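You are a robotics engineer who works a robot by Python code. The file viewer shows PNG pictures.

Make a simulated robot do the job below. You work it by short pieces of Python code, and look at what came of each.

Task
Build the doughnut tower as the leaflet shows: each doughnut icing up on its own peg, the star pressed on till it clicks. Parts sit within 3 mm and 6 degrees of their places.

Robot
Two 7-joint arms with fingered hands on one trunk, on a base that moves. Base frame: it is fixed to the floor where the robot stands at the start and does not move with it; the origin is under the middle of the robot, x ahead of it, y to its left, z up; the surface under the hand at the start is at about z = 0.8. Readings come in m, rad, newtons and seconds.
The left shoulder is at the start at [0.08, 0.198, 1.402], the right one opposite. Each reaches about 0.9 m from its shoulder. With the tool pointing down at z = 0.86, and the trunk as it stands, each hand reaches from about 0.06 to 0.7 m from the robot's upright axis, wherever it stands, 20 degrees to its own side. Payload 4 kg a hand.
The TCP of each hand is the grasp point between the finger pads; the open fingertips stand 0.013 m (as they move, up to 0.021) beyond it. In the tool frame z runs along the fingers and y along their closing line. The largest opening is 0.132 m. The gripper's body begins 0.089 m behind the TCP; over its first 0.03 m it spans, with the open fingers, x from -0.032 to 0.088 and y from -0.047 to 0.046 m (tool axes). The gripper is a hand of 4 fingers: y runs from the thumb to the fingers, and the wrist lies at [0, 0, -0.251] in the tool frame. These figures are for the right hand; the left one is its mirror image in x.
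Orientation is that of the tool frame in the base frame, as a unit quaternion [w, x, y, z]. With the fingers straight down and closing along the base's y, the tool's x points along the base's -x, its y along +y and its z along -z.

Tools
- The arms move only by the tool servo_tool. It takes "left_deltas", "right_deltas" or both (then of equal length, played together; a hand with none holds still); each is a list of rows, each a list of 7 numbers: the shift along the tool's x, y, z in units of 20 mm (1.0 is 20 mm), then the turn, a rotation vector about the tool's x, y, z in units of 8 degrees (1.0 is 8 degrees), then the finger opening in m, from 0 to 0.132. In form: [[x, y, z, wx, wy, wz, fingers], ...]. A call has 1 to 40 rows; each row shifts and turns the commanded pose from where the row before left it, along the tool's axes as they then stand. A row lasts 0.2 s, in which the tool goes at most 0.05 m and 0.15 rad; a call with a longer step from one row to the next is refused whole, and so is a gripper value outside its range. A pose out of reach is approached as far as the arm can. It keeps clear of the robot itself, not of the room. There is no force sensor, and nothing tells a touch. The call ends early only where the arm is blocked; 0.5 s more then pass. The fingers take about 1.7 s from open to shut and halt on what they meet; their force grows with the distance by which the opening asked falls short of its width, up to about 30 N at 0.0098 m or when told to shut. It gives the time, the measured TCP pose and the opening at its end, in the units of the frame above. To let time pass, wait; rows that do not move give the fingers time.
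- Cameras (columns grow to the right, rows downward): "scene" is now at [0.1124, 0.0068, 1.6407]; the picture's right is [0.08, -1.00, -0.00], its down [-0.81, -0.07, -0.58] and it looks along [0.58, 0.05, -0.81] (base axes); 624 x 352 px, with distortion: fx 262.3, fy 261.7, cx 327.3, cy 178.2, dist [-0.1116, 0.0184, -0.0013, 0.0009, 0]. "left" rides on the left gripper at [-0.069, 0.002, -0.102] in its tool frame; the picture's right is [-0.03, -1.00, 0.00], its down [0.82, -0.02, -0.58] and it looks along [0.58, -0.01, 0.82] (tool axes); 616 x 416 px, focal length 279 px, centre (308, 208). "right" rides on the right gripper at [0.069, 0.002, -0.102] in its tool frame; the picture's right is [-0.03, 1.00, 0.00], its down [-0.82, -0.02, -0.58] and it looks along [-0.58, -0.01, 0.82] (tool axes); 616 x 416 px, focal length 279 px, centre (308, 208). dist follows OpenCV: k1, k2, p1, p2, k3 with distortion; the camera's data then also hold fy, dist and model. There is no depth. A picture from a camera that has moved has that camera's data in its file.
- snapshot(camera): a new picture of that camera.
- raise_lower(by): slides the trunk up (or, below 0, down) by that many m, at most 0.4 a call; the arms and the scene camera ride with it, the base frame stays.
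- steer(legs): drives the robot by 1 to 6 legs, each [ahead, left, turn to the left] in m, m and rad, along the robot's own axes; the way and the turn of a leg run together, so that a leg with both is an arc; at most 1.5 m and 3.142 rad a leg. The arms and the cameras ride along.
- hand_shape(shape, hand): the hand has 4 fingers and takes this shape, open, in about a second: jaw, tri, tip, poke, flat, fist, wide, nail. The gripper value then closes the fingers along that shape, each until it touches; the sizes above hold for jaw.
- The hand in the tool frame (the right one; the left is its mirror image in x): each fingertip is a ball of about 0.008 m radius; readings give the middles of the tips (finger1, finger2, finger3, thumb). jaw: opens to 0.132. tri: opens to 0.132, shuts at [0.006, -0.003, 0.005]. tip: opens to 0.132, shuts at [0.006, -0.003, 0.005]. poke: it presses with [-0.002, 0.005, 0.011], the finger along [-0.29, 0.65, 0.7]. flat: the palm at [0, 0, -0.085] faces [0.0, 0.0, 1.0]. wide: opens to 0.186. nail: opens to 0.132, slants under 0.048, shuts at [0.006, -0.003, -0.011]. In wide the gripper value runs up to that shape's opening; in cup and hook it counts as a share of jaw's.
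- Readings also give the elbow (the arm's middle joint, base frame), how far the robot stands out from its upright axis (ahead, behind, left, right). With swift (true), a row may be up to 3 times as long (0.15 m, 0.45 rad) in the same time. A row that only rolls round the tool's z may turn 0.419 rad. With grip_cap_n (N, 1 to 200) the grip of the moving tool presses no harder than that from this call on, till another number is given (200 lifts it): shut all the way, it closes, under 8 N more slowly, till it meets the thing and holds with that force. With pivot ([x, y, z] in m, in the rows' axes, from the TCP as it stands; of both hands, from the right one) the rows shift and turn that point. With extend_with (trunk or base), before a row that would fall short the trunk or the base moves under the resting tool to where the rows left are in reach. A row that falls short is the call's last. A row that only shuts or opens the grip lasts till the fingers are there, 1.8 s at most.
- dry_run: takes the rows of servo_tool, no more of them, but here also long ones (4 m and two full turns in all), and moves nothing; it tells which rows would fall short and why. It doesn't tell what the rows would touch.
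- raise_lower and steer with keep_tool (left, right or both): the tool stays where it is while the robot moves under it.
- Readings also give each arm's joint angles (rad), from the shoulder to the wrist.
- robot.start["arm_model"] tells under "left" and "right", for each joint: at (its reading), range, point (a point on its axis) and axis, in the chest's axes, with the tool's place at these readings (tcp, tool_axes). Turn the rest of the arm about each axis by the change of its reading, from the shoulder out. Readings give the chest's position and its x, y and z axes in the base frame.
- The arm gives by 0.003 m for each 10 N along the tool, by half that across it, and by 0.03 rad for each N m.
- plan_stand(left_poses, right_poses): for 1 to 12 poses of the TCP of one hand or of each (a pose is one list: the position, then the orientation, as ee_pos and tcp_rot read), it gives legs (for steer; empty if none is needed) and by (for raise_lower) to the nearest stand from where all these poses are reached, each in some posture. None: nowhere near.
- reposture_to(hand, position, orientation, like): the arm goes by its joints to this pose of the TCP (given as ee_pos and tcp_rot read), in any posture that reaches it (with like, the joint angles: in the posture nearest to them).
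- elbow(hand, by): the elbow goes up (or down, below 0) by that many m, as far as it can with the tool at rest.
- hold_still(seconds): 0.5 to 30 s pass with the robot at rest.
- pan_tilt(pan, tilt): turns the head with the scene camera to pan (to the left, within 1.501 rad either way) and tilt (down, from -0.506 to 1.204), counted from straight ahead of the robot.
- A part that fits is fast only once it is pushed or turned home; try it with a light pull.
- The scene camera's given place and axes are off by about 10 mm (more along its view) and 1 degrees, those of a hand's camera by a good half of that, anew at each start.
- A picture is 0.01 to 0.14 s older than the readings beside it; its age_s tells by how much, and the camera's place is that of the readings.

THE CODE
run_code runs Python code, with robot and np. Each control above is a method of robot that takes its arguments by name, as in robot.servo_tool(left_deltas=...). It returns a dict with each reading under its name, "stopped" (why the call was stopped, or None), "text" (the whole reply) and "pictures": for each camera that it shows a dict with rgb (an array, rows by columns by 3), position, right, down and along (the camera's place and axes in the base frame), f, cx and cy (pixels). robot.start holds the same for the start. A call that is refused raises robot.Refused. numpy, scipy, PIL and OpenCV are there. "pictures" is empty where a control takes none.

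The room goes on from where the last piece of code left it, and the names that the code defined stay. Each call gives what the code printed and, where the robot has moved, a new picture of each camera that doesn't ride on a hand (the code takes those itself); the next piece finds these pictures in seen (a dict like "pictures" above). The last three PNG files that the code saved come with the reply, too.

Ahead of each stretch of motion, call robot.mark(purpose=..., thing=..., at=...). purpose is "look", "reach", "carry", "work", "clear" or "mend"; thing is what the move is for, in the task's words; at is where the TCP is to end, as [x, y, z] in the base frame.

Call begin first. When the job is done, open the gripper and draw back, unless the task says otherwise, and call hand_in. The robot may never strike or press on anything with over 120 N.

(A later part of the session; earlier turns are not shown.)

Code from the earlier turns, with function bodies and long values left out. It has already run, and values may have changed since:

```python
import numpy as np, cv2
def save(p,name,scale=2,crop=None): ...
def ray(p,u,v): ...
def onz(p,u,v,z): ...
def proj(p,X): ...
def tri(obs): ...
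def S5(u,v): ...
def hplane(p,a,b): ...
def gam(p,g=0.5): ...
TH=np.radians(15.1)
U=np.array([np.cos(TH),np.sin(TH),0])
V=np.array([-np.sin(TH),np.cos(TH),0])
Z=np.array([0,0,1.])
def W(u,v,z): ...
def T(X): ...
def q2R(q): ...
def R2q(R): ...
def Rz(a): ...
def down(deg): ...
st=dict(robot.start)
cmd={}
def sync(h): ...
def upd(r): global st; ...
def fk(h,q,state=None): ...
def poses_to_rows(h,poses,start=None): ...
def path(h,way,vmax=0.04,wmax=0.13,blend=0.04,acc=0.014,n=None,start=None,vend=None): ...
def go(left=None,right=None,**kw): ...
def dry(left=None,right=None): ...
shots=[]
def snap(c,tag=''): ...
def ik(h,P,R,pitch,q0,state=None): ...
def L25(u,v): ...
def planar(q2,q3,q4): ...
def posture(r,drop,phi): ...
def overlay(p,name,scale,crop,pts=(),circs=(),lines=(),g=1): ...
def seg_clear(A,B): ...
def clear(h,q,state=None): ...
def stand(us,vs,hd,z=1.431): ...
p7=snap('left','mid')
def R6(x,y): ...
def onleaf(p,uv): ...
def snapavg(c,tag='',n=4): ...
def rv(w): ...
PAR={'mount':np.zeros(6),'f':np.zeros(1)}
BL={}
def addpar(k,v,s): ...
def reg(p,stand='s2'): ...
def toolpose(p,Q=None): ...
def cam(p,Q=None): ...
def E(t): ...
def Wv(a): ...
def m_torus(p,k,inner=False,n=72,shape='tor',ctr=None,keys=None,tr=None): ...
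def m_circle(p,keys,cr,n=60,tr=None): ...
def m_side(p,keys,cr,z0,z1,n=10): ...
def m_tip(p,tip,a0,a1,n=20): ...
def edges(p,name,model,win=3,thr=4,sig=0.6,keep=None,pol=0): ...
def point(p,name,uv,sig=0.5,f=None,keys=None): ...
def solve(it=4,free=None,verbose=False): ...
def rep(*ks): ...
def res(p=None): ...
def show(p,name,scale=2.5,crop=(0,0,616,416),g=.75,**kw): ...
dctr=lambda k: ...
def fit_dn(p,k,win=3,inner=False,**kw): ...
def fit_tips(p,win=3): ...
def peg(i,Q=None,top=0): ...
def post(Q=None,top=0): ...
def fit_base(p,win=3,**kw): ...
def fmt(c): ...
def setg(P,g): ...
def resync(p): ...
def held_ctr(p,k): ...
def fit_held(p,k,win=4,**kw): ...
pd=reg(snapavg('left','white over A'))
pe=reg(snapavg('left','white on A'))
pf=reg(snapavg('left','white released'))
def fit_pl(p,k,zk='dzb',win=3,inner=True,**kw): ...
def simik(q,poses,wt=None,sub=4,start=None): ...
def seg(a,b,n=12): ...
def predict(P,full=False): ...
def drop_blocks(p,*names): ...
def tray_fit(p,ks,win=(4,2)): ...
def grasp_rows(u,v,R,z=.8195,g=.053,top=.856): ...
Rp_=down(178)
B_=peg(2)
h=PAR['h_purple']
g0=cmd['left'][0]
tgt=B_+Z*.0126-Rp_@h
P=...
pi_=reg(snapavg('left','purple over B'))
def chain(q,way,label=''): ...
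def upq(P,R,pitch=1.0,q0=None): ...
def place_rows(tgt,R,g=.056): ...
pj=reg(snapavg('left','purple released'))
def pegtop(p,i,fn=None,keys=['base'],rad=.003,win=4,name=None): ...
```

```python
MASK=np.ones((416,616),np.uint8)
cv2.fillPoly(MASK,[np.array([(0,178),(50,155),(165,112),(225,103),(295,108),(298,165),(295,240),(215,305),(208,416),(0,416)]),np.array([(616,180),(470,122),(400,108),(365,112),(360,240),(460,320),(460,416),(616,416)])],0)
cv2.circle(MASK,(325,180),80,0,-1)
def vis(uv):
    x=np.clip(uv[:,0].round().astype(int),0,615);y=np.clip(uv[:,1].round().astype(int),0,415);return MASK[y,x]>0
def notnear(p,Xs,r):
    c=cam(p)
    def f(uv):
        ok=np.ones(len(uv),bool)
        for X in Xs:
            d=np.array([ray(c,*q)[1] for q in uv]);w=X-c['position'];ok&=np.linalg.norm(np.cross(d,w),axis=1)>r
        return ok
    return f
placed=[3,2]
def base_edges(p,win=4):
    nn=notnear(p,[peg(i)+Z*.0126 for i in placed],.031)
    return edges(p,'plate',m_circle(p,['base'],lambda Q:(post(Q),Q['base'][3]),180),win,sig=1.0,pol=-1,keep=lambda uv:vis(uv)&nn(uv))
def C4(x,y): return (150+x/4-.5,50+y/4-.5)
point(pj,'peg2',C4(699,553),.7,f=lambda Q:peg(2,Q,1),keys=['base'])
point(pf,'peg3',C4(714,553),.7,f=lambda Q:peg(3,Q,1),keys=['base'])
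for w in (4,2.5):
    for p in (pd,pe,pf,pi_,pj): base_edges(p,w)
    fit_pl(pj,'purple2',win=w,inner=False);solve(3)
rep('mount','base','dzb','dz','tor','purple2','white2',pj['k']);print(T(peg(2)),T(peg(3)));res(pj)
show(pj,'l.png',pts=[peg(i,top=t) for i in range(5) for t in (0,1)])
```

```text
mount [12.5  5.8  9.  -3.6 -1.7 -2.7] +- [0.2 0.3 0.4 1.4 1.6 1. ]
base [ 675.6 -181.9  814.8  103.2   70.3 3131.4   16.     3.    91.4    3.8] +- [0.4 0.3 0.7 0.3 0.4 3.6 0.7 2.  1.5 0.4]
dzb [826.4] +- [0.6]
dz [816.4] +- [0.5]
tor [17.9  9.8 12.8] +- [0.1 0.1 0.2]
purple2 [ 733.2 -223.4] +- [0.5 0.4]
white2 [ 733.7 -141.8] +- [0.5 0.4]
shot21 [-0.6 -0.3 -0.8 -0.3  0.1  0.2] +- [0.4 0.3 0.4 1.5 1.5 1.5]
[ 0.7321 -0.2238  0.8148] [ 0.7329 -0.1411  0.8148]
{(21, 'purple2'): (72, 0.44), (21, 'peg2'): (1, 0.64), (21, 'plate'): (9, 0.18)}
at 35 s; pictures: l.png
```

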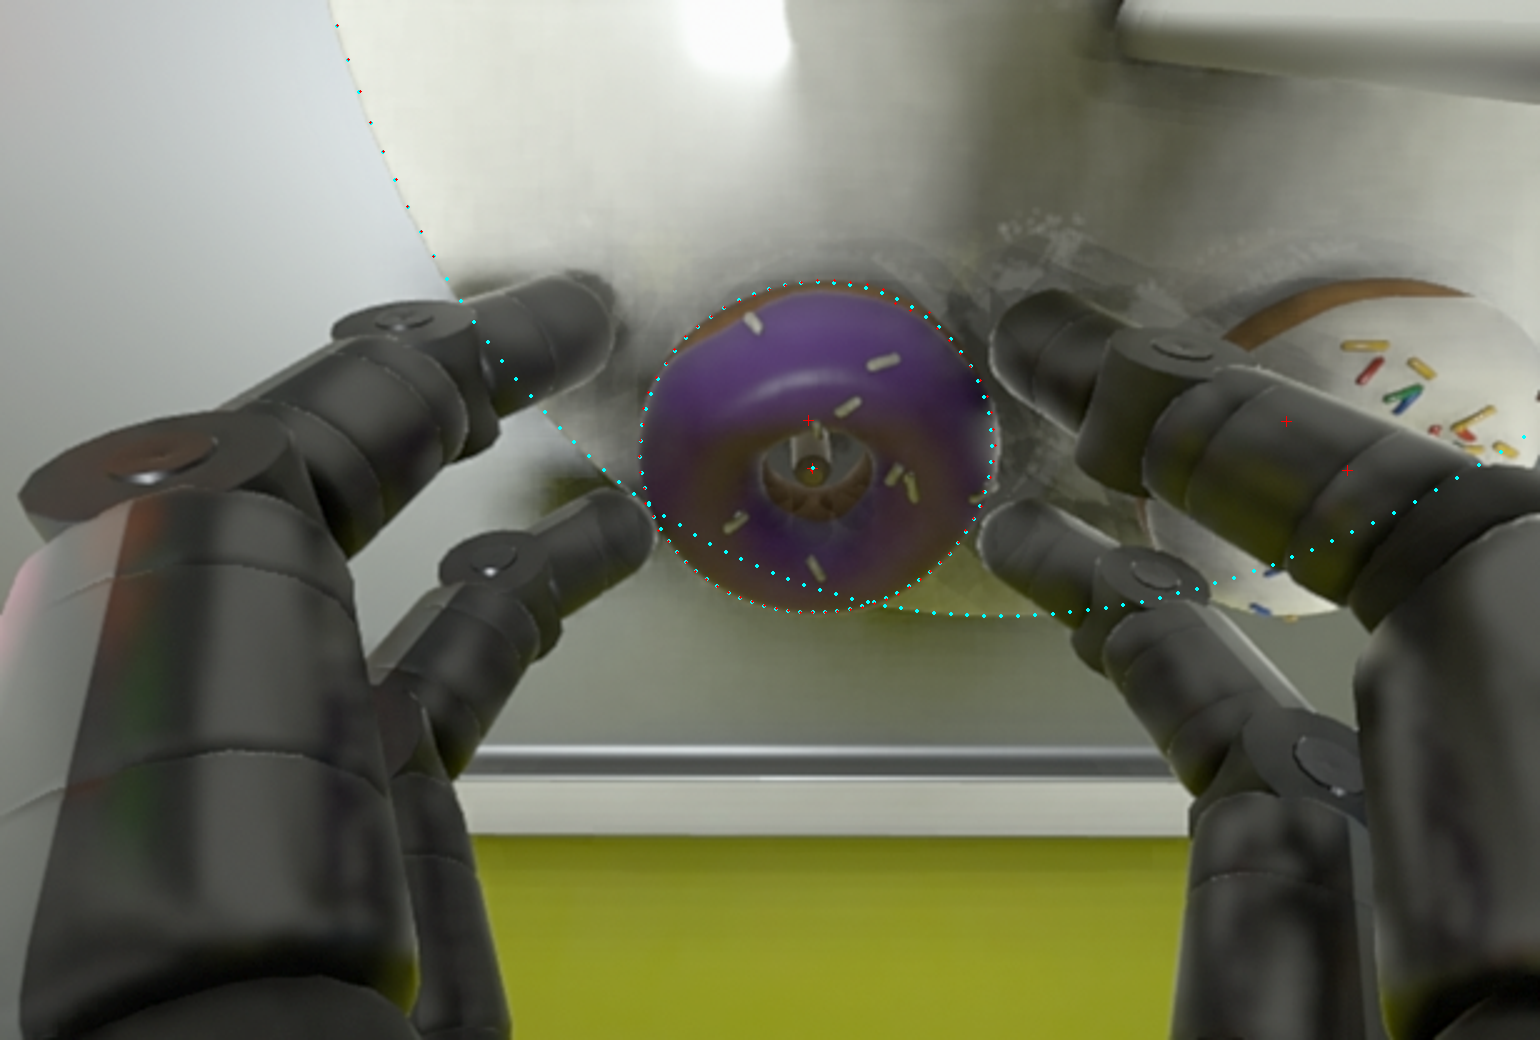

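```python
resync(pj);cmd['left'][2]=.056
g0=cmd['left'][0];u,v=PAR['pink']
robot.mark(purpose='reach',thing='pink doughnut',at=list(W(u,v,.8195)))
P=path('left',[(g0+Z*.048,Rp_,.056),(W(u,v,.878),down(180),.054),(W(u,v,.866),down(180),.054)],vmax=.04,acc=.009,blend=.03);print(len(P));predict(P)
r=go(left=P)
pk=reg(snapavg('left','above pink'))
tray_fit(pk,['pink']);rep('pink',pk['k']);res(pk);show(pk,'l.png',circs=[(dctr(k)(PAR),.0277) for k in ('orange','brown1','brown2b')])
```

```text
11
pred q [ 0.05 -0.11  1.09  0.42  2.63  1.69  1.74] sum 1.41 min clear {'up': 0.077, 'el': 0.044, 'fore': 0.049, 'wr': 0.198, 'cam': 0.164}
left uvz [ 0.7296 -0.4442  0.8656] err mm [ 0.  -0.8 -0.4] deg [ 0.03  0.23 -0.04] grip 0.0545 q [0.052, -0.106, 1.08, 0.442, 2.63, 1.696, 1.735] elbow [ 0.4991 -0.2588  1.2009] t 37.8
pink [ 729.4 -443.7] +- [0.3 0.3]
shot22 [ 0.2  0.8 -0.6  0.2  0.   0. ] +- [0.3 0.3 0.4 1.5 1.5 1.5]
{(22, 'pink'): (72, 0.52)}
at 38 s; pictures: scene, l.png
```

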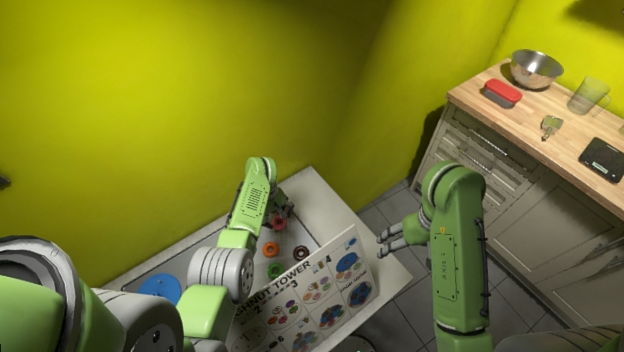

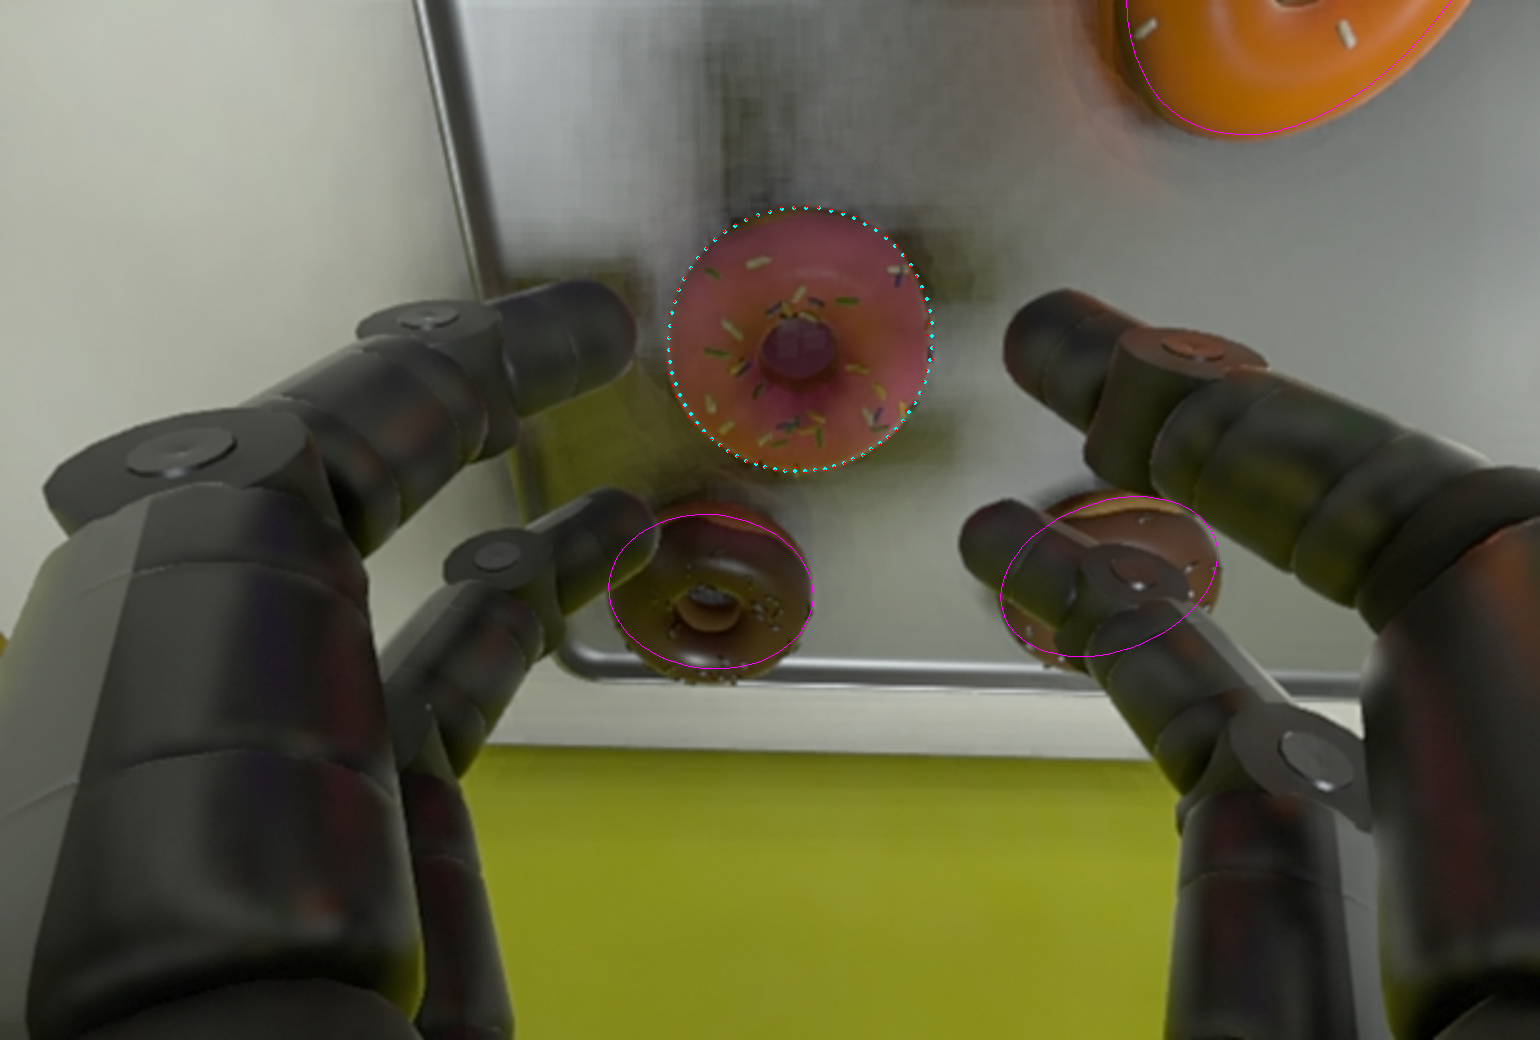

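```python
def grip(k,p,R,kk=None,g=.054):
    resync(p);u,v=PAR[kk or k];P=grasp_rows(u,v,R,g=g,top=min(.856,cmd['left'][0][2]-.006));predict(P)
    go(left=P,grip_cap_n=3);print(st['left_fingertips'],fmt(clear('left',st['left_joint angles'])))
    q=reg(snapavg('left','grip '+k));hk='h_'+k
    addpar(hk,[0,0,toolpose(q)[0][2]-PAR['dz'][0]],[.003,.003,.001])
    for w in (5,3): fit_held(q,hk,w);solve(3,free=[hk])
    rep(hk);res(q);show(q,'l.png',3,(150,50,500,300));return q
pm=grip('pink',pk,down(180))
```

```text
pred q [ 0.05 -0.    0.9   0.4   2.69  1.55  1.8 ] sum 1.3 min clear {'up': 0.07, 'el': 0.065, 'fore': 0.074, 'wr': 0.2, 'cam': 0.172}
left uvz [ 0.7311 -0.4454  0.8199] err mm [ 1.7 -1.8  0.4] deg [ 0.03  0.23 -0.04] grip 0.0414 q [0.051, -0.005, 0.915, 0.384, 2.695, 1.539, 1.801] elbow [ 0.5083 -0.2632  1.1914] t 40.3
[[-0.018, 0.0287, 0.0048], [0.0182, 0.0281, 0.0046], [0.018, -0.0294, 0.0054], [-0.0188, -0.0277, 0.0055]] {'up': 0.071, 'el': 0.066, 'fore': 0.075, 'wr': 0.2, 'cam': 0.192}
h_pink [0. 0. 4.] +- [0.2 0.1 0.2]
{(23, 'h_pink'): (70, 0.65), (23, 'h_pink_in'): (24, 0.82)}
at 40 s; pictures: scene, l.png
```

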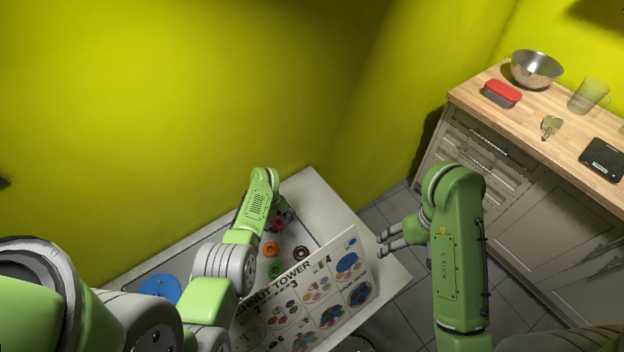

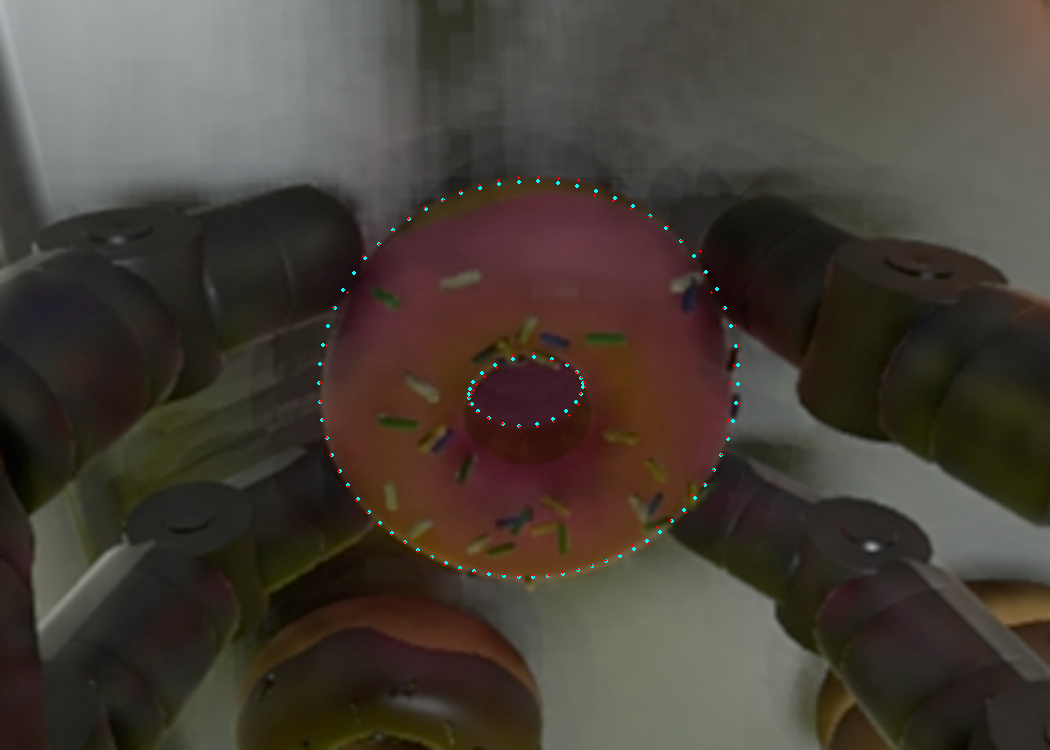

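```python
def postclear(P):
    X=post();m=1
    for p,R,g in P:
        top=X[2]+PAR['base'][8]
        if p[2]-.018>top: continue
        l=R.T@(np.r_[X[:2],p[2]]-p);m=min(m,np.hypot(max(0,abs(l[0])-.035),max(0,abs(l[1])-.07))-.004)
    return round(m,3)
Rp_=down(180);D_=peg(0);h=PAR['h_pink']
robot.mark(purpose='carry',thing='pink doughnut',at=list(D_+Z*.015))
g0=cmd['left'][0];tgt=np.r_[D_[:2],PAR['dzb'][0]]-Rp_@h;print(T(tgt))
P=path('left',[(g0+Z*.055,down(180),0),(W(.608,-.285,.878),Rp_,0),(np.r_[tgt[:2],.872],Rp_,0),(np.r_[tgt[:2],.858],Rp_,0)],vmax=.035,acc=.008,blend=.035);print(len(P),postclear(P));predict(P);dry(P)
```

```text
[ 0.6052 -0.1812  0.8302]
15 0.03
pred q [ 0.67 -1.1   1.32  1.18  2.64  1.67  1.13] sum 1.39 min clear {'up': 0.073, 'el': 0.049, 'fore': 0.03, 'wr': 0.075, 'cam': 0.058}
every row is in reach
left fingertips at the last pose, as now bent (base frame): [[0.622, -0.05, 0.852], [0.657, -0.04, 0.852], [0.642, 0.015, 0.852], [0.606, 0.004, 0.852]]
at 40 s; pictures: scene
```

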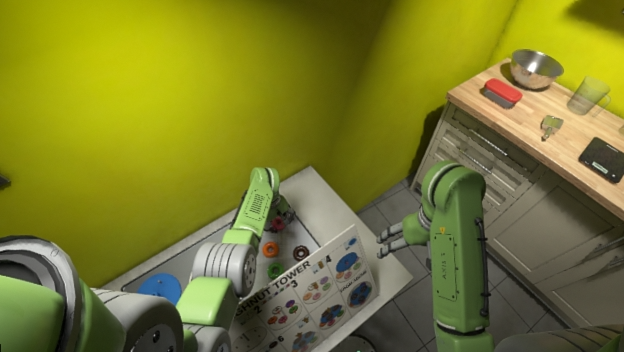

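```python
r=go(left=P);print(st['left_fingertips'],fmt(clear('left',st['left_joint angles'])))
pn=reg(snapavg('left','pink over D'))
def base_fit(p,full=False):
    for w in (4,2.5):
        base_edges(p,w)
        if 'sides' in p: edges(p,'postside',m_side(p,['base'],lambda Q:(post(Q),Q['base'][9]),*p['sides']),w,sig=1.0)
        solve(2,free=None if full else [p['k']])
    rep(p['k']);res(p)
base_fit(pn);show(pn,'l.png',pts=[peg(i,top=t) for i in range(5) for t in (0,1)]+[post(top=1)])
resync(pn);predict(place_rows(tgt,Rp_))
q=upq(cmd['left'][0],Rp_);print(q.round(2),'elbow gain',fk('left',q)[0][3][2]-fk('left',st['left_joint angles'])[0][3][2]);chain(q,[(tgt,Rp_,0)])
```

```text
STOPPED: stopped in row 9 (left hand): the arm was blocked (arm near the robot's body); the commanded pose is now the measured one
left uvz [ 0.6586 -0.3489  0.8766] err mm [  53.5 -167.8   18.6] deg [-0.33  0.16 -0.04] grip 0.0401 q [0.138, -0.709, 1.389, 0.78, 2.606, 1.754, 1.623] elbow [ 0.4083 -0.1843  1.199 ] t 43.6
[[-0.0173, 0.0284, 0.0045], [0.0183, 0.0265, 0.0047], [0.0183, -0.0275, 0.0043], [-0.0187, -0.0262, 0.005]] {'up': 0.094, 'el': 0.045, 'fore': 0.049, 'wr': 0.128, 'cam': 0.102}
shot24 [ 0.3  0.1  0.1  0.1 -0.  -0.4] +- [0.5 0.4 0.5 1.5 1.5 1.4]
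{(24, 'plate'): (17, 0.73)}
pred q [ 0.67 -1.03  1.25  1.1   2.67  1.58  1.17] sum 1.33 min clear {'up': 0.095, 'el': 0.045, 'fore': 0.009, 'wr': 0.075, 'cam': 0.061}
[ 0.14 -0.77  1.66  0.45  2.67  1.59  1.7 ] elbow gain 0.0366606809111254
 [ 0.67 -1.11  1.65  0.61  2.76  1.35  1.25] sum 1.14 {'up': 0.125, 'el': 0.065, 'fore': 0.027, 'wr': 0.088, 'cam': 0.088}
at 44 s; pictures: scene, l.png
```

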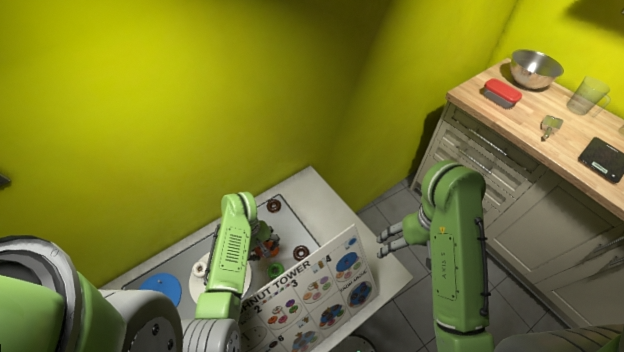

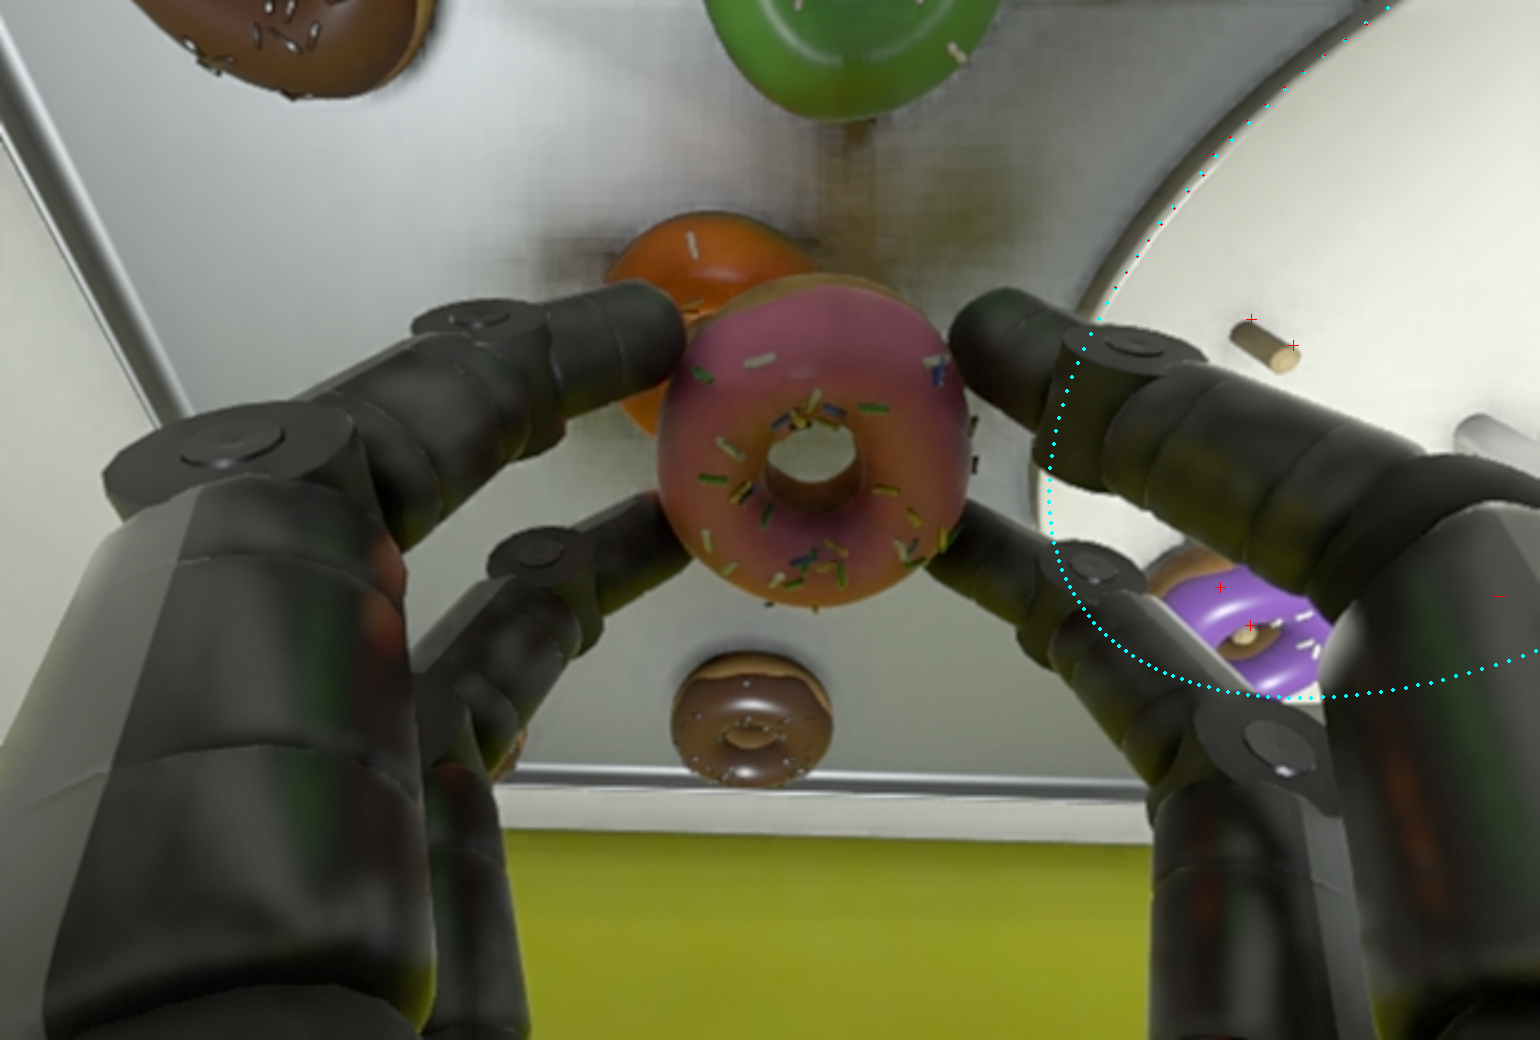

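```python
drop_blocks(pn,'plate')
addpar(pn['k'],np.zeros(6),[.003]*3+[.004]*3)
point(pn,'peg1',L25(1285,359),.7,f=lambda Q:peg(1,Q,1),keys=['base']);solve(3,free=[pn['k']])
for w in (4,2.5):
    base_edges(pn,w);fit_dn(pn,'green',w);fit_dn(pn,'brown3',w);solve(2,free=[pn['k']])
rep(pn['k']);res(pn);print(T(pn['P1']),T(pn['P2']))
pn2=reg(snap('left'));print(T(pn2['P1']),np.abs(pn2['rgb'].astype(float)-pn['rgb']).mean())
print(st['robot x, y, heading'],st['chest position'])
o,d=ray(cam(p7),*L25(610,938));print('gusset apex',T(o+d*(-.478-o@V)/(d@V)))
def selfc(q):
    pts,_,_,_=fk('left',q,{'chest position':np.zeros(3),'chest axes':np.eye(3)});x,y=pts[2][:2]
    return np.array([x,y,np.hypot(max(0,x+.03),max(0,y-.13))]).round(3)
q=chain(st['left_joint angles'],[(W(.632,-.315,.877),down(180),0)]);print('blocked about',selfc(q),'A ok',selfc(pd['st']['left_joint angles']),'now',selfc(st['left_joint angles']))
show(pn,'l.png')
```

```text
shot24 [-2.3  1.  -0.1 -3.5  2.6 -5.8] +- [0.2 0.3 0.3 2.9 3.9 1.4]
{(24, 'peg1'): (1, 1.07), (24, 'plate'): (17, 1.11), (24, 'green'): (27, 0.61), (24, 'brown3'): (24, 0.53)}
[ 0.6566 -0.3503  0.8766] [ 0.6586 -0.3489  0.8766]
[ 0.6566 -0.3503  0.8766] 2.2703494422244423
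[0.2628, -0.198, -0.467] [0.2611, -0.2011, 1.4332]
gusset apex [ 0.4528 -0.478   1.0043]
 [ 0.19 -0.91  1.44  0.9   2.61  1.73  1.59] sum 1.44 {'up': 0.099, 'el': 0.045, 'fore': 0.048, 'wr': 0.101, 'cam': 0.079}
blocked about [-0.051  0.173  0.043] A ok [0.011 0.126 0.041] now [-0.029  0.183  0.053]
at 44 s; pictures: l.png
```

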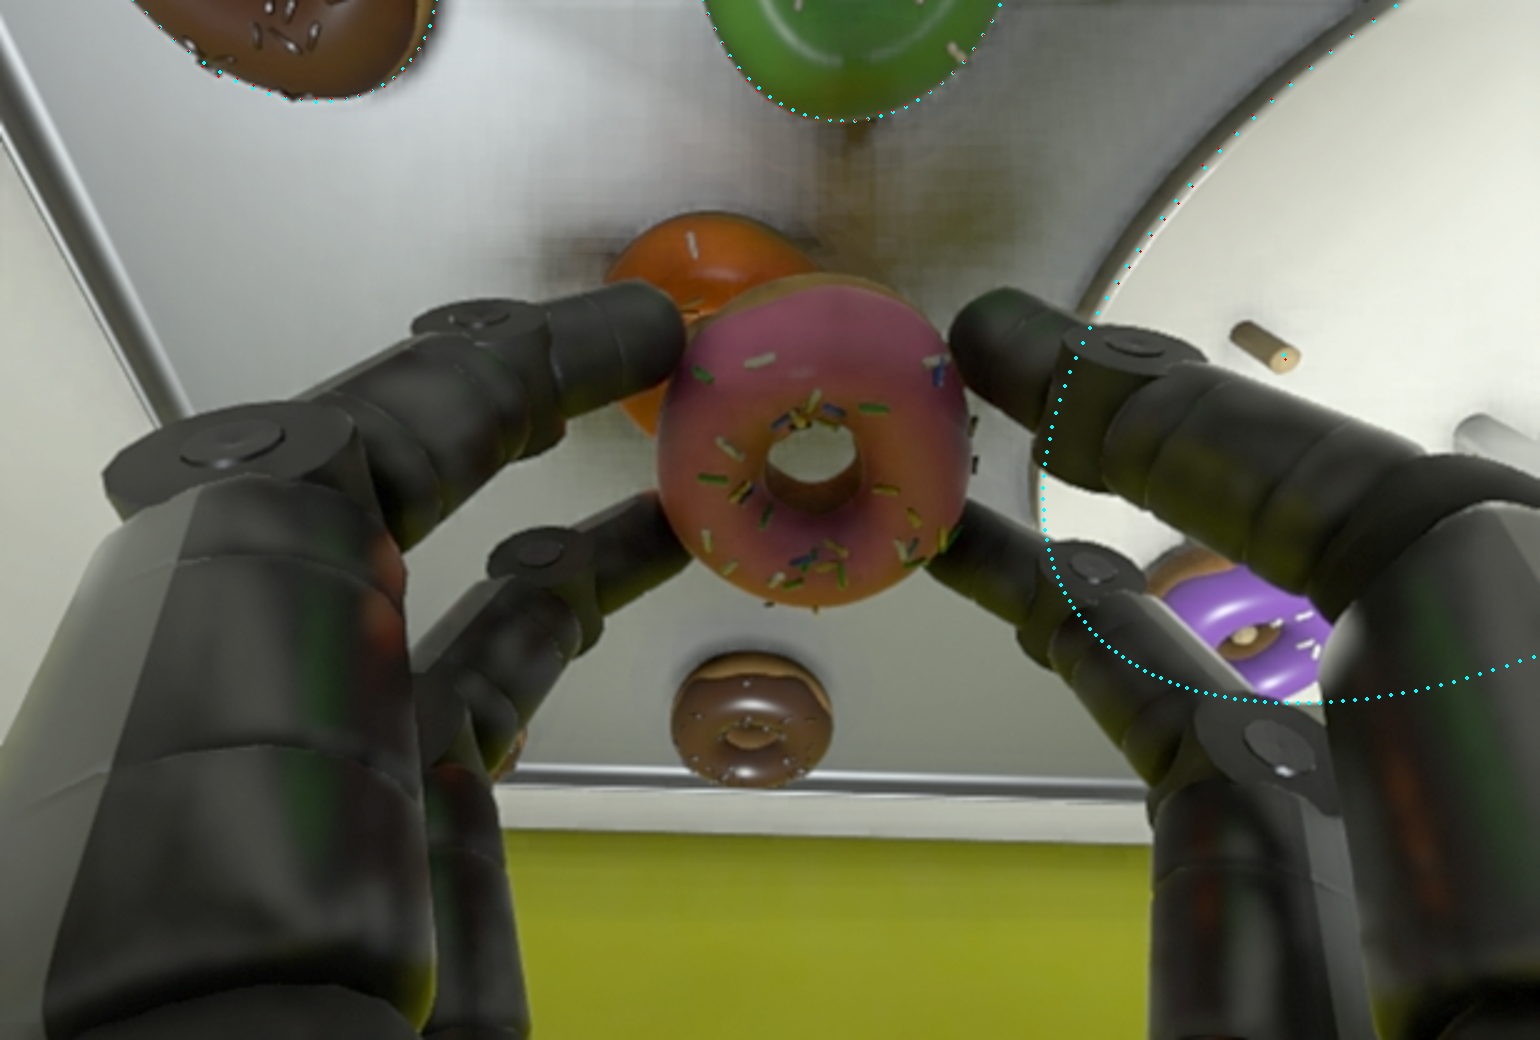

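```python
for k in [k for k in BL if k[0]==pn['id']]: del BL[k]
def chain2(S,q,way,label=''):
    global st
    keep=st;st={**st,**S}
    try:
        pts,axs,tcp,Rt=fk('left',q);P=path('left',way,start=(tcp,Rt,0));Q=simik(q,P,start=(tcp,Rt));C=[clear('left',x) for x in Q];sc=min((selfc(x) for x in Q),key=lambda a:a[2])
        err=np.linalg.norm(fk('left',Q[-1])[2]-way[-1][0])
        print(label,Q[-1].round(2),'err',round(err,3),'leaf',round(min(min(c.values()) for c in C),3),'self',sc)
    finally: st=keep
    return Q[-1]
for (us,vs,hd) in [(.28,-.04,-28),(.30,-.04,-28)]:
    S2,A=stand(us,vs,hd);print('==',us,vs,hd,A)
    q=np.array(st['left_joint angles']);pts,axs,tcp,Rt=fk('left',q,S2);print('ride ends',T(tcp))
    def visit(q,X,psi,label,z=.878):
        t=fk('left',q,S2);return chain2(S2,q,[(np.r_[t[2][:2],max(z,t[2][2])],t[3],0),(np.r_[X[:2],z],down(psi),0),(X,down(psi),0)],label)
    q=visit(q,peg(0)+Z*.015,180,'D')
    q=visit(q,W(*PAR['green'],.8195),180,'green');q=visit(q,peg(1)+Z*.015,221,'C')
    q=visit(q,W(*PAR['orange'],.8195),180,'orange');q=visit(q,peg(4)+Z*.015,140,'E',.93)
    q=visit(q,W(.595,.07,.845),90,'sleeve',.9);q=visit(q,post()+Z*.045,90,'post',.96)
    q=visit(q,W(.74,.02,.825),90,'hub',.96);q=visit(q,post()+Z*.07,90,'post',.96)
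    q=visit(q,W(*PAR['brown3'],.8195),180,'brown3',.93);q=visit(q,post()+Z*.07-U*.046,180,'top front',.93)
    q=visit(q,W(.59,-.04,.85),90,'star',.95)
```

```text
== 0.28 -0.04 -28 [ 0.1173 -0.1777]
ride ends [ 0.5842 -0.1533  0.8751]
D [ 0.08 -0.47  1.21  0.61  2.66  1.62  1.5 ] err 0.0 leaf 0.008 self [-0.028  0.183  0.053]
green [-0.29 -0.04  0.91  0.44  2.68  1.57  1.89] err 0.0 leaf 0.004 self [-0.007  0.191  0.065]
C [-0.02 -0.08  0.93  0.51  2.66  1.63  2.31] err 0.0 leaf 0.012 self [0.048 0.201 0.105]
orange [-0.22  0.43  0.53  0.26  2.73  1.44  1.87] err 0.0 leaf 0.024 self [0.054 0.198 0.108]
E [ 0.29 -0.34  1.26  0.38  2.69  1.54  0.62] err 0.0 leaf 0.045 self [0.003 0.175 0.056]
sleeve [ 0.83 -0.64  1.47  0.48  2.68  1.56 -0.8 ] err 0.0 leaf 0.055 self [-0.013  0.134  0.018]
post [ 0.15 -0.18  1.07  0.54  2.61  1.72 -0.18] err 0.0 leaf 0.039 self [-0.018  0.135  0.013]
hub [ 0.62  0.14  0.79  0.36  2.69  1.54 -0.58] err 0.0 leaf 0.045 self [0.03  0.184 0.081]
post [ 0.15 -0.22  1.15  0.57  2.58  1.8  -0.22] err 0.0 leaf 0.051 self [0.029 0.185 0.081]
brown3 [-0.43  0.47  0.35  0.46  2.7   1.52  2.05] err 0.0 leaf 0.014 self [0.034 0.191 0.089]
top front [ 0.1  -0.38  1.06  0.9   2.52  1.93  1.33] err 0.0 leaf 0.018 self [0.01  0.191 0.073]
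star [ 0.49 -0.71  1.3   0.82  2.62  1.7  -0.52] err 0.0 leaf 0.043 self [-0.033  0.138  0.008]
== 0.3 -0.04 -28 [ 0.1373 -0.1777]
ride ends [ 0.6042 -0.1533  0.8751]
D [ 0.06 -0.56  1.24  0.67  2.66  1.62  1.52] err 0.0 leaf 0.009 self [-0.029  0.183  0.053]
green [-0.32 -0.12  0.97  0.48  2.67  1.58  1.92] err 0.0 leaf 0.004 self [-0.02   0.193  0.063]
C [-0.04 -0.17  0.99  0.55  2.65  1.64  2.33] err 0.0 leaf 0.012 self [0.034 0.201 0.096]
orange [-0.25  0.31  0.64  0.3   2.71  1.48  1.88] err 0.0 leaf 0.022 self [0.039 0.199 0.098]
E [ 0.28 -0.45  1.31  0.44  2.69  1.55  0.63] err 0.0 leaf 0.041 self [-0.012  0.172  0.045]
sleeve [ 0.85 -0.73  1.48  0.57  2.68  1.57 -0.82] err 0.0 leaf 0.056 self [-0.022  0.126  0.008]
post [ 0.13 -0.28  1.11  0.62  2.6   1.75 -0.18] err 0.0 leaf 0.037 self [-0.027  0.128  0.003]
hub [ 0.63  0.02  0.88  0.42  2.68  1.57 -0.6 ] err 0.0 leaf 0.043 self [0.014 0.181 0.068]
post [ 0.13 -0.32  1.18  0.64  2.57  1.83 -0.21] err 0.0 leaf 0.049 self [0.018 0.177 0.067]
brown3 [-0.46  0.38  0.41  0.52  2.68  1.57  2.06] err 0.0 leaf 0.01 self [0.019 0.19  0.078]
top front [ 0.08 -0.46  1.07  0.98  2.51  1.95  1.34] err 0.0 leaf 0.016 self [-0.002  0.192  0.068]
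star [ 0.49 -0.79  1.3   0.91  2.62  1.7  -0.52] err 0.0 leaf 0.042 self [-0.041  0.134  0.004]
at 44 s; pictures: none, as the robot has not moved
```

```python
def twist(p0,h0,p1,h1):
    d=Rz(-h0)[:2,:2]@(np.array(p1)-p0);th=h1-h0;s=np.sinc(th/2/np.pi)
    return [*map(float,Rz(-th/2)[:2,:2]@d/s),float(th)]
def basepose():
    x,y,h=st['robot x, y, heading'];c=st['chest position'];return np.array([(x+c[0])/2,(y+c[1])/2]),h
def ride(legs,n=12):
    p,h=basepose();p0,h0=p.copy(),h;P=[];C=[];CR=[]
    for a,l,t in legs:
        for k in range(n):
            p=p+Rz(h+t/n/2)[:2,:2]@[a/n,l/n];h+=t/n
            S={'chest position':np.r_[p,st['chest position'][2]],'chest axes':Rz(h).T}
            Rr=Rz(h-h0);X=np.r_[p,0]+Rr@(np.array(st['left_ee_pos'])-np.r_[p0,0]);P.append((X,Rr@q2R(st['left_tcp_rot']),0))
            C.append(clear('left',st['left_joint angles'],S))
            XR=np.r_[p,0]+Rr@(np.array(st['right_ee_pos'])-np.r_[p0,0]);RR=Rr@q2R(st['right_tcp_rot'])
            CR.append(min(seg_clear(XR+RR@np.array(f),XR+RR@(np.array(f)-[0,0,.06]))-.012 for f in st['right_fingertips']))
    print('tcp',T(np.array([x[0] for x in P[::max(1,len(P)//6)]]+[P[-1][0]]))[:,:2].round(3).tolist(),'post',postclear(P),'leaf',{k:round(float(min(c[k] for c in C)),3) for k in C[0]},'right',round(min(CR),3))
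p0,h0=basepose()
A2=W(.115,-.18,0)[:2];h2=TH+np.radians(-28)
l1=[twist(p0,h0,A2,h2)];print(l1);ride(l1)
Am=W(.135,-.262,0)[:2];hm=h0+.08
l2=[twist(p0,h0,Am,hm),twist(Am,hm,A2,h2)];print(l2);ride(l2)
```

```text
[[-0.11704876382578962, 0.01717341154918214, 0.24185252649273148]]
tcp [[0.654, -0.332], [0.644, -0.299], [0.632, -0.266], [0.619, -0.234], [0.604, -0.202], [0.589, -0.171], [0.58, -0.156]] post 0.015 leaf {'up': 0.097, 'el': 0.045, 'fore': 0.04, 'wr': 0.051, 'cam': 0.037} right 0.062
[[-0.05013134042436309, -0.04284943297264482, 0.08000000000000002], [-0.0611323252660246, 0.05833018972556808, 0.16185252649273146]]
tcp [[0.654, -0.346], [0.634, -0.333], [0.614, -0.322], [0.598, -0.3], [0.594, -0.247], [0.587, -0.195], [0.58, -0.156]] post 0.047 leaf {'up': 0.096, 'el': 0.045, 'fore': 0.038, 'wr': 0.051, 'cam': 0.037} right 0.065
at 44 s; pictures: none, as the robot has not moved
```

```python
robot.mark(purpose='mend',thing='pink doughnut (step back and left so the upper arm clears the body)',at=list(W(.58,-.156,.877)))
r=upd(robot.steer(legs=l2));print(r['text']);sync('left');cmd['left'][2]=0
print(T(st['left_ee_pos']),T(st['right_ee_pos']),T(st['chest position']))
po=reg(snapavg('left','after step'));addpar(po['k'],np.zeros(6),[.003,.003,.001,.002,.002,.004])
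show(po,'l.png',pts=[peg(i,top=t) for i in range(5) for t in (0,1)]+[post(top=1),post()],circs=[(post(),PAR['base'][3])])
```

```text
time: 46.9
left_ee_pos: [0.6079, -0.0012, 0.8808]
left_tcp_rot: [0.005, 0.968, 0.251, 0.002]
left_grip_width: 0.0398
left_shape: jaw
left_fingertips: [[-0.0173, 0.0284, 0.0045], [0.0183, 0.0265, 0.0047], [0.0183, -0.0275, 0.0043], [-0.0187, -0.0262, 0.005]]
left_joint angles: [0.129, -0.674, 1.384, 0.761, 2.601, 1.768, 1.625]
left_elbow: [0.3099, 0.0288, 1.1972]
right_ee_pos: [0.4529, -0.3839, 1.0822]
right_tcp_rot: [0.001, 0.114, 0.994, -0.002]
right_grip_width: 0.1318
right_shape: jaw
right_fingertips: [[0.0175, 0.0739, 0.0057], [-0.0182, 0.0743, 0.0047], [-0.018, -0.0742, 0.0044], [0.0183, -0.0731, 0.0049]]
right_joint angles: [-0.096, -1.009, 1.599, 1.459, 1.892, 2.812, 0.417]
right_elbow: [0.171, -0.3494, 1.2258]
trunk travel left (down, up): [-0.843, -0.003]
robot x, y, heading: [0.1513, -0.1423, -0.229]
stands out: [0.471, 0.275, 0.308, 0.275]
chest position: [0.1525, -0.1385, 1.4337]
chest axes: [[0.9743, -0.2253, 0.0033], [0.2254, 0.9743, -0.0025], [-0.0027, 0.0032, 1.0]]
head pan, tilt: [0.086, 0.949]
[ 0.5866 -0.1595  0.8808] [ 0.3373 -0.4886  1.0822] [ 0.1112 -0.1734  1.4337]
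at 47 s; pictures: scene, l.png
```

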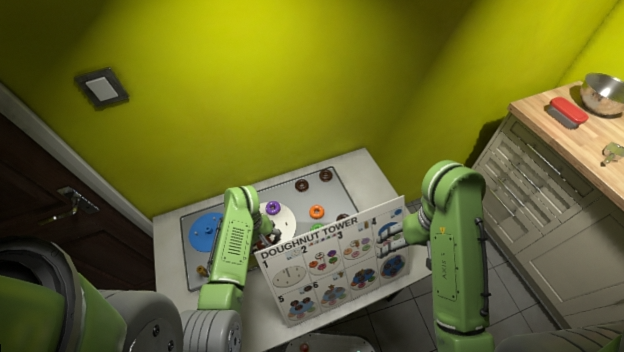

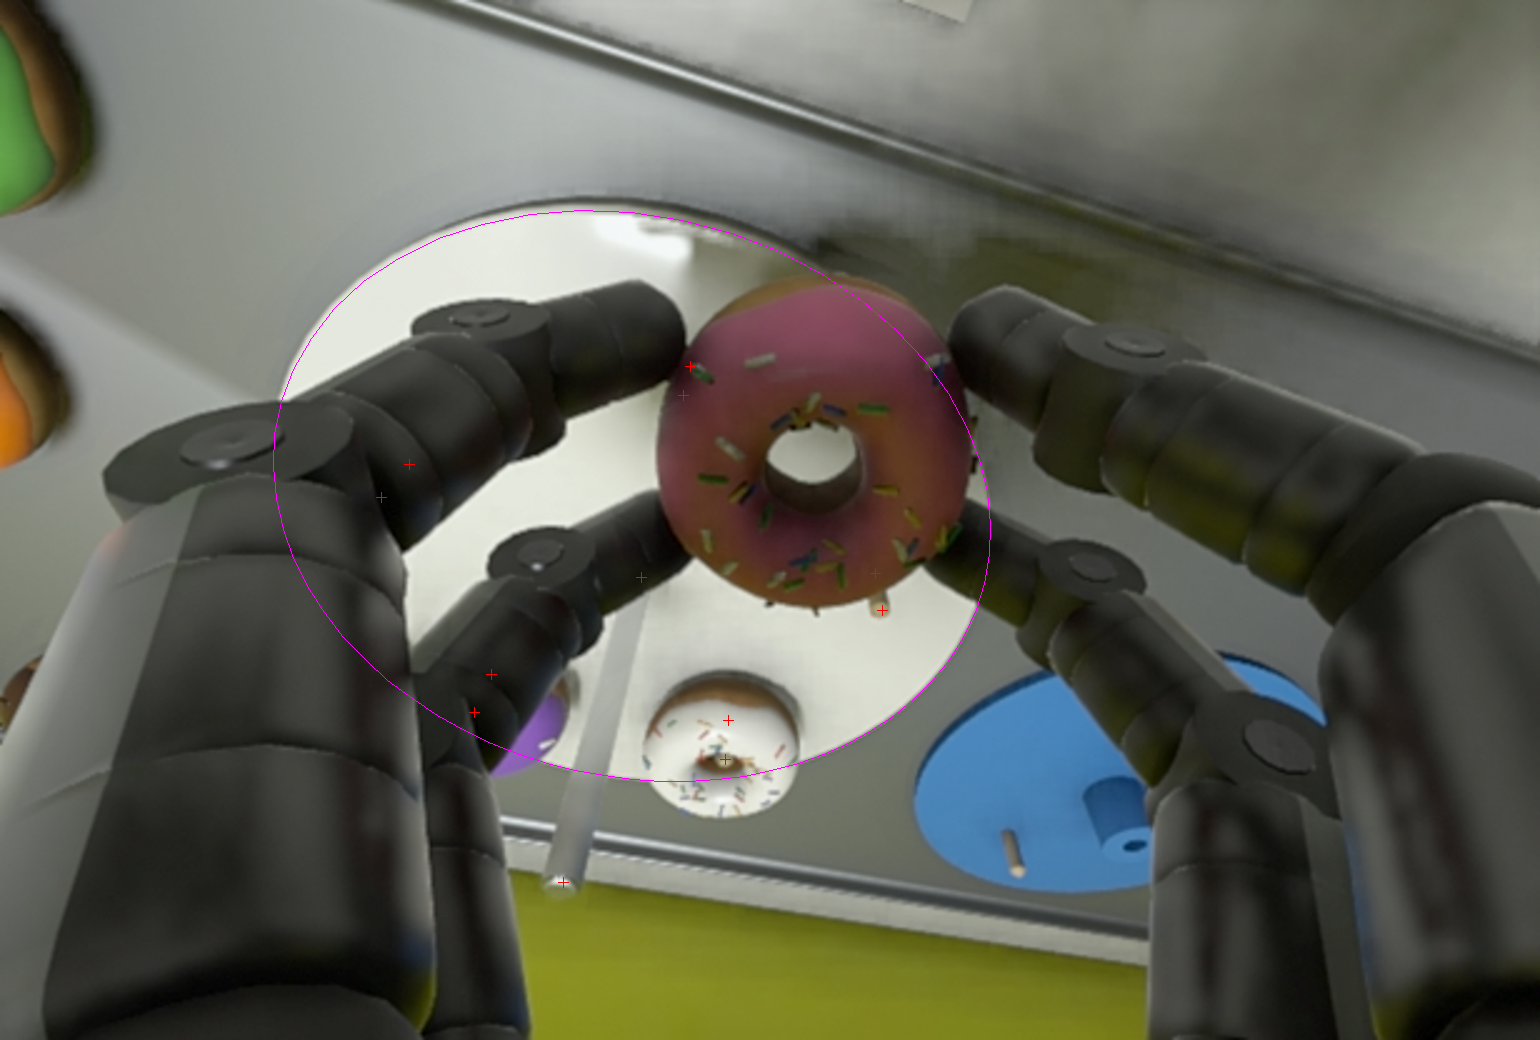

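```python
def jpath(q1,n=9):
    q0=np.array(st['left_joint angles']);P=[];C=[];S=[]
    for t in np.linspace(0,1,n):
        q=q0+(q1-q0)*t;pts,axs,tcp,Rt=fk('left',q);P.append((tcp,Rt,0));C.append(min(clear('left',q).values()));S.append(selfc(q)[2])
    print('q',np.round(q1,2),'path',T(np.array([p[0] for p in P[::2]])).round(3).tolist(),'tilt',round(max(np.degrees(np.arccos(-p[1][2,2])) for p in P),1),'post',postclear(P),'leaf',round(min(C),3),'self',min(S))
def repost(P,R,q1):
    r=upd(robot.reposture_to(hand='left',position=list(map(float,P)),orientation=R2q(R),like=list(map(float,q1))));g=cmd['left'][2];sync('left');cmd['left'][2]=g
    print('uvz',T(st['left_ee_pos']),'err',(T(np.array(st['left_ee_pos'])-P)*1000).round(1),'q',st['left_joint angles'],'t',st['time'],'grip',st['left_grip_width'],fmt(clear('left',st['left_joint angles'])))
Rp_=down(188);tgt=np.r_[peg(0)[:2],PAR['dzb'][0]]-Rp_@PAR['h_pink'];Pa=np.r_[tgt[:2],.857]
q1=upq(Pa,Rp_,1.25);jpath(q1);chain(q1,[(tgt,Rp_,0)])
robot.mark(purpose='carry',thing='pink doughnut',at=list(tgt))
repost(Pa,Rp_,q1)
pq=reg(snapavg('left','pink over D'));addpar(pq['k'],np.zeros(6),[.0015,.0015,.0007,.0015,.0015,.003])
pq['sides']=(.03,.085);base_fit(pq);show(pq,'l.png',pts=[peg(i,top=t) for i in range(5) for t in (0,1)]+[post(top=1)])
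```

```text
code41:6: RuntimeWarning: invalid value encountered in arccos
  print('q',np.round(q1,2),'path',T(np.array([p[0] for p in P[::2]])).round(3).tolist(),'tilt',round(max(np.degrees(np.arccos(-p[1][2,2])) for p in P),1),'post',postclear(P),'leaf',round(min(C),3),'self',min(S))
q [ 0.08 -0.51  1.58  0.18  2.71  1.49  1.69] path [[0.586, -0.158, 0.882], [0.593, -0.164, 0.874], [0.599, -0.17, 0.867], [0.603, -0.176, 0.862], [0.605, -0.181, 0.857]] tilt 0.7 post 0.031 leaf 0.038 self 0.054
 [ 0.08 -0.45  1.47  0.17  2.73  1.42  1.71] sum 1.2 {'up': 0.159, 'el': 0.072, 'fore': 0.026, 'wr': 0.074, 'cam': 0.072}
uvz [ 0.6039 -0.1805  0.8618] err [-1.2  0.7  4.8] q [0.093, -0.571, 1.578, 0.286, 2.695, 1.532, 1.658] t 48.9 grip 0.0396 {'up': 0.174, 'el': 0.088, 'fore': 0.046, 'wr': 0.074, 'cam': 0.063}
shot27 [ 1.2  0.2 -0.2 -0.1  0.4 -0. ] +- [0.1 0.2 0.3 1.4 1.4 3. ]
{(27, 'plate'): (50, 0.12), (27, 'postside'): (16, 0.22)}
at 49 s; pictures: scene, l.png
```

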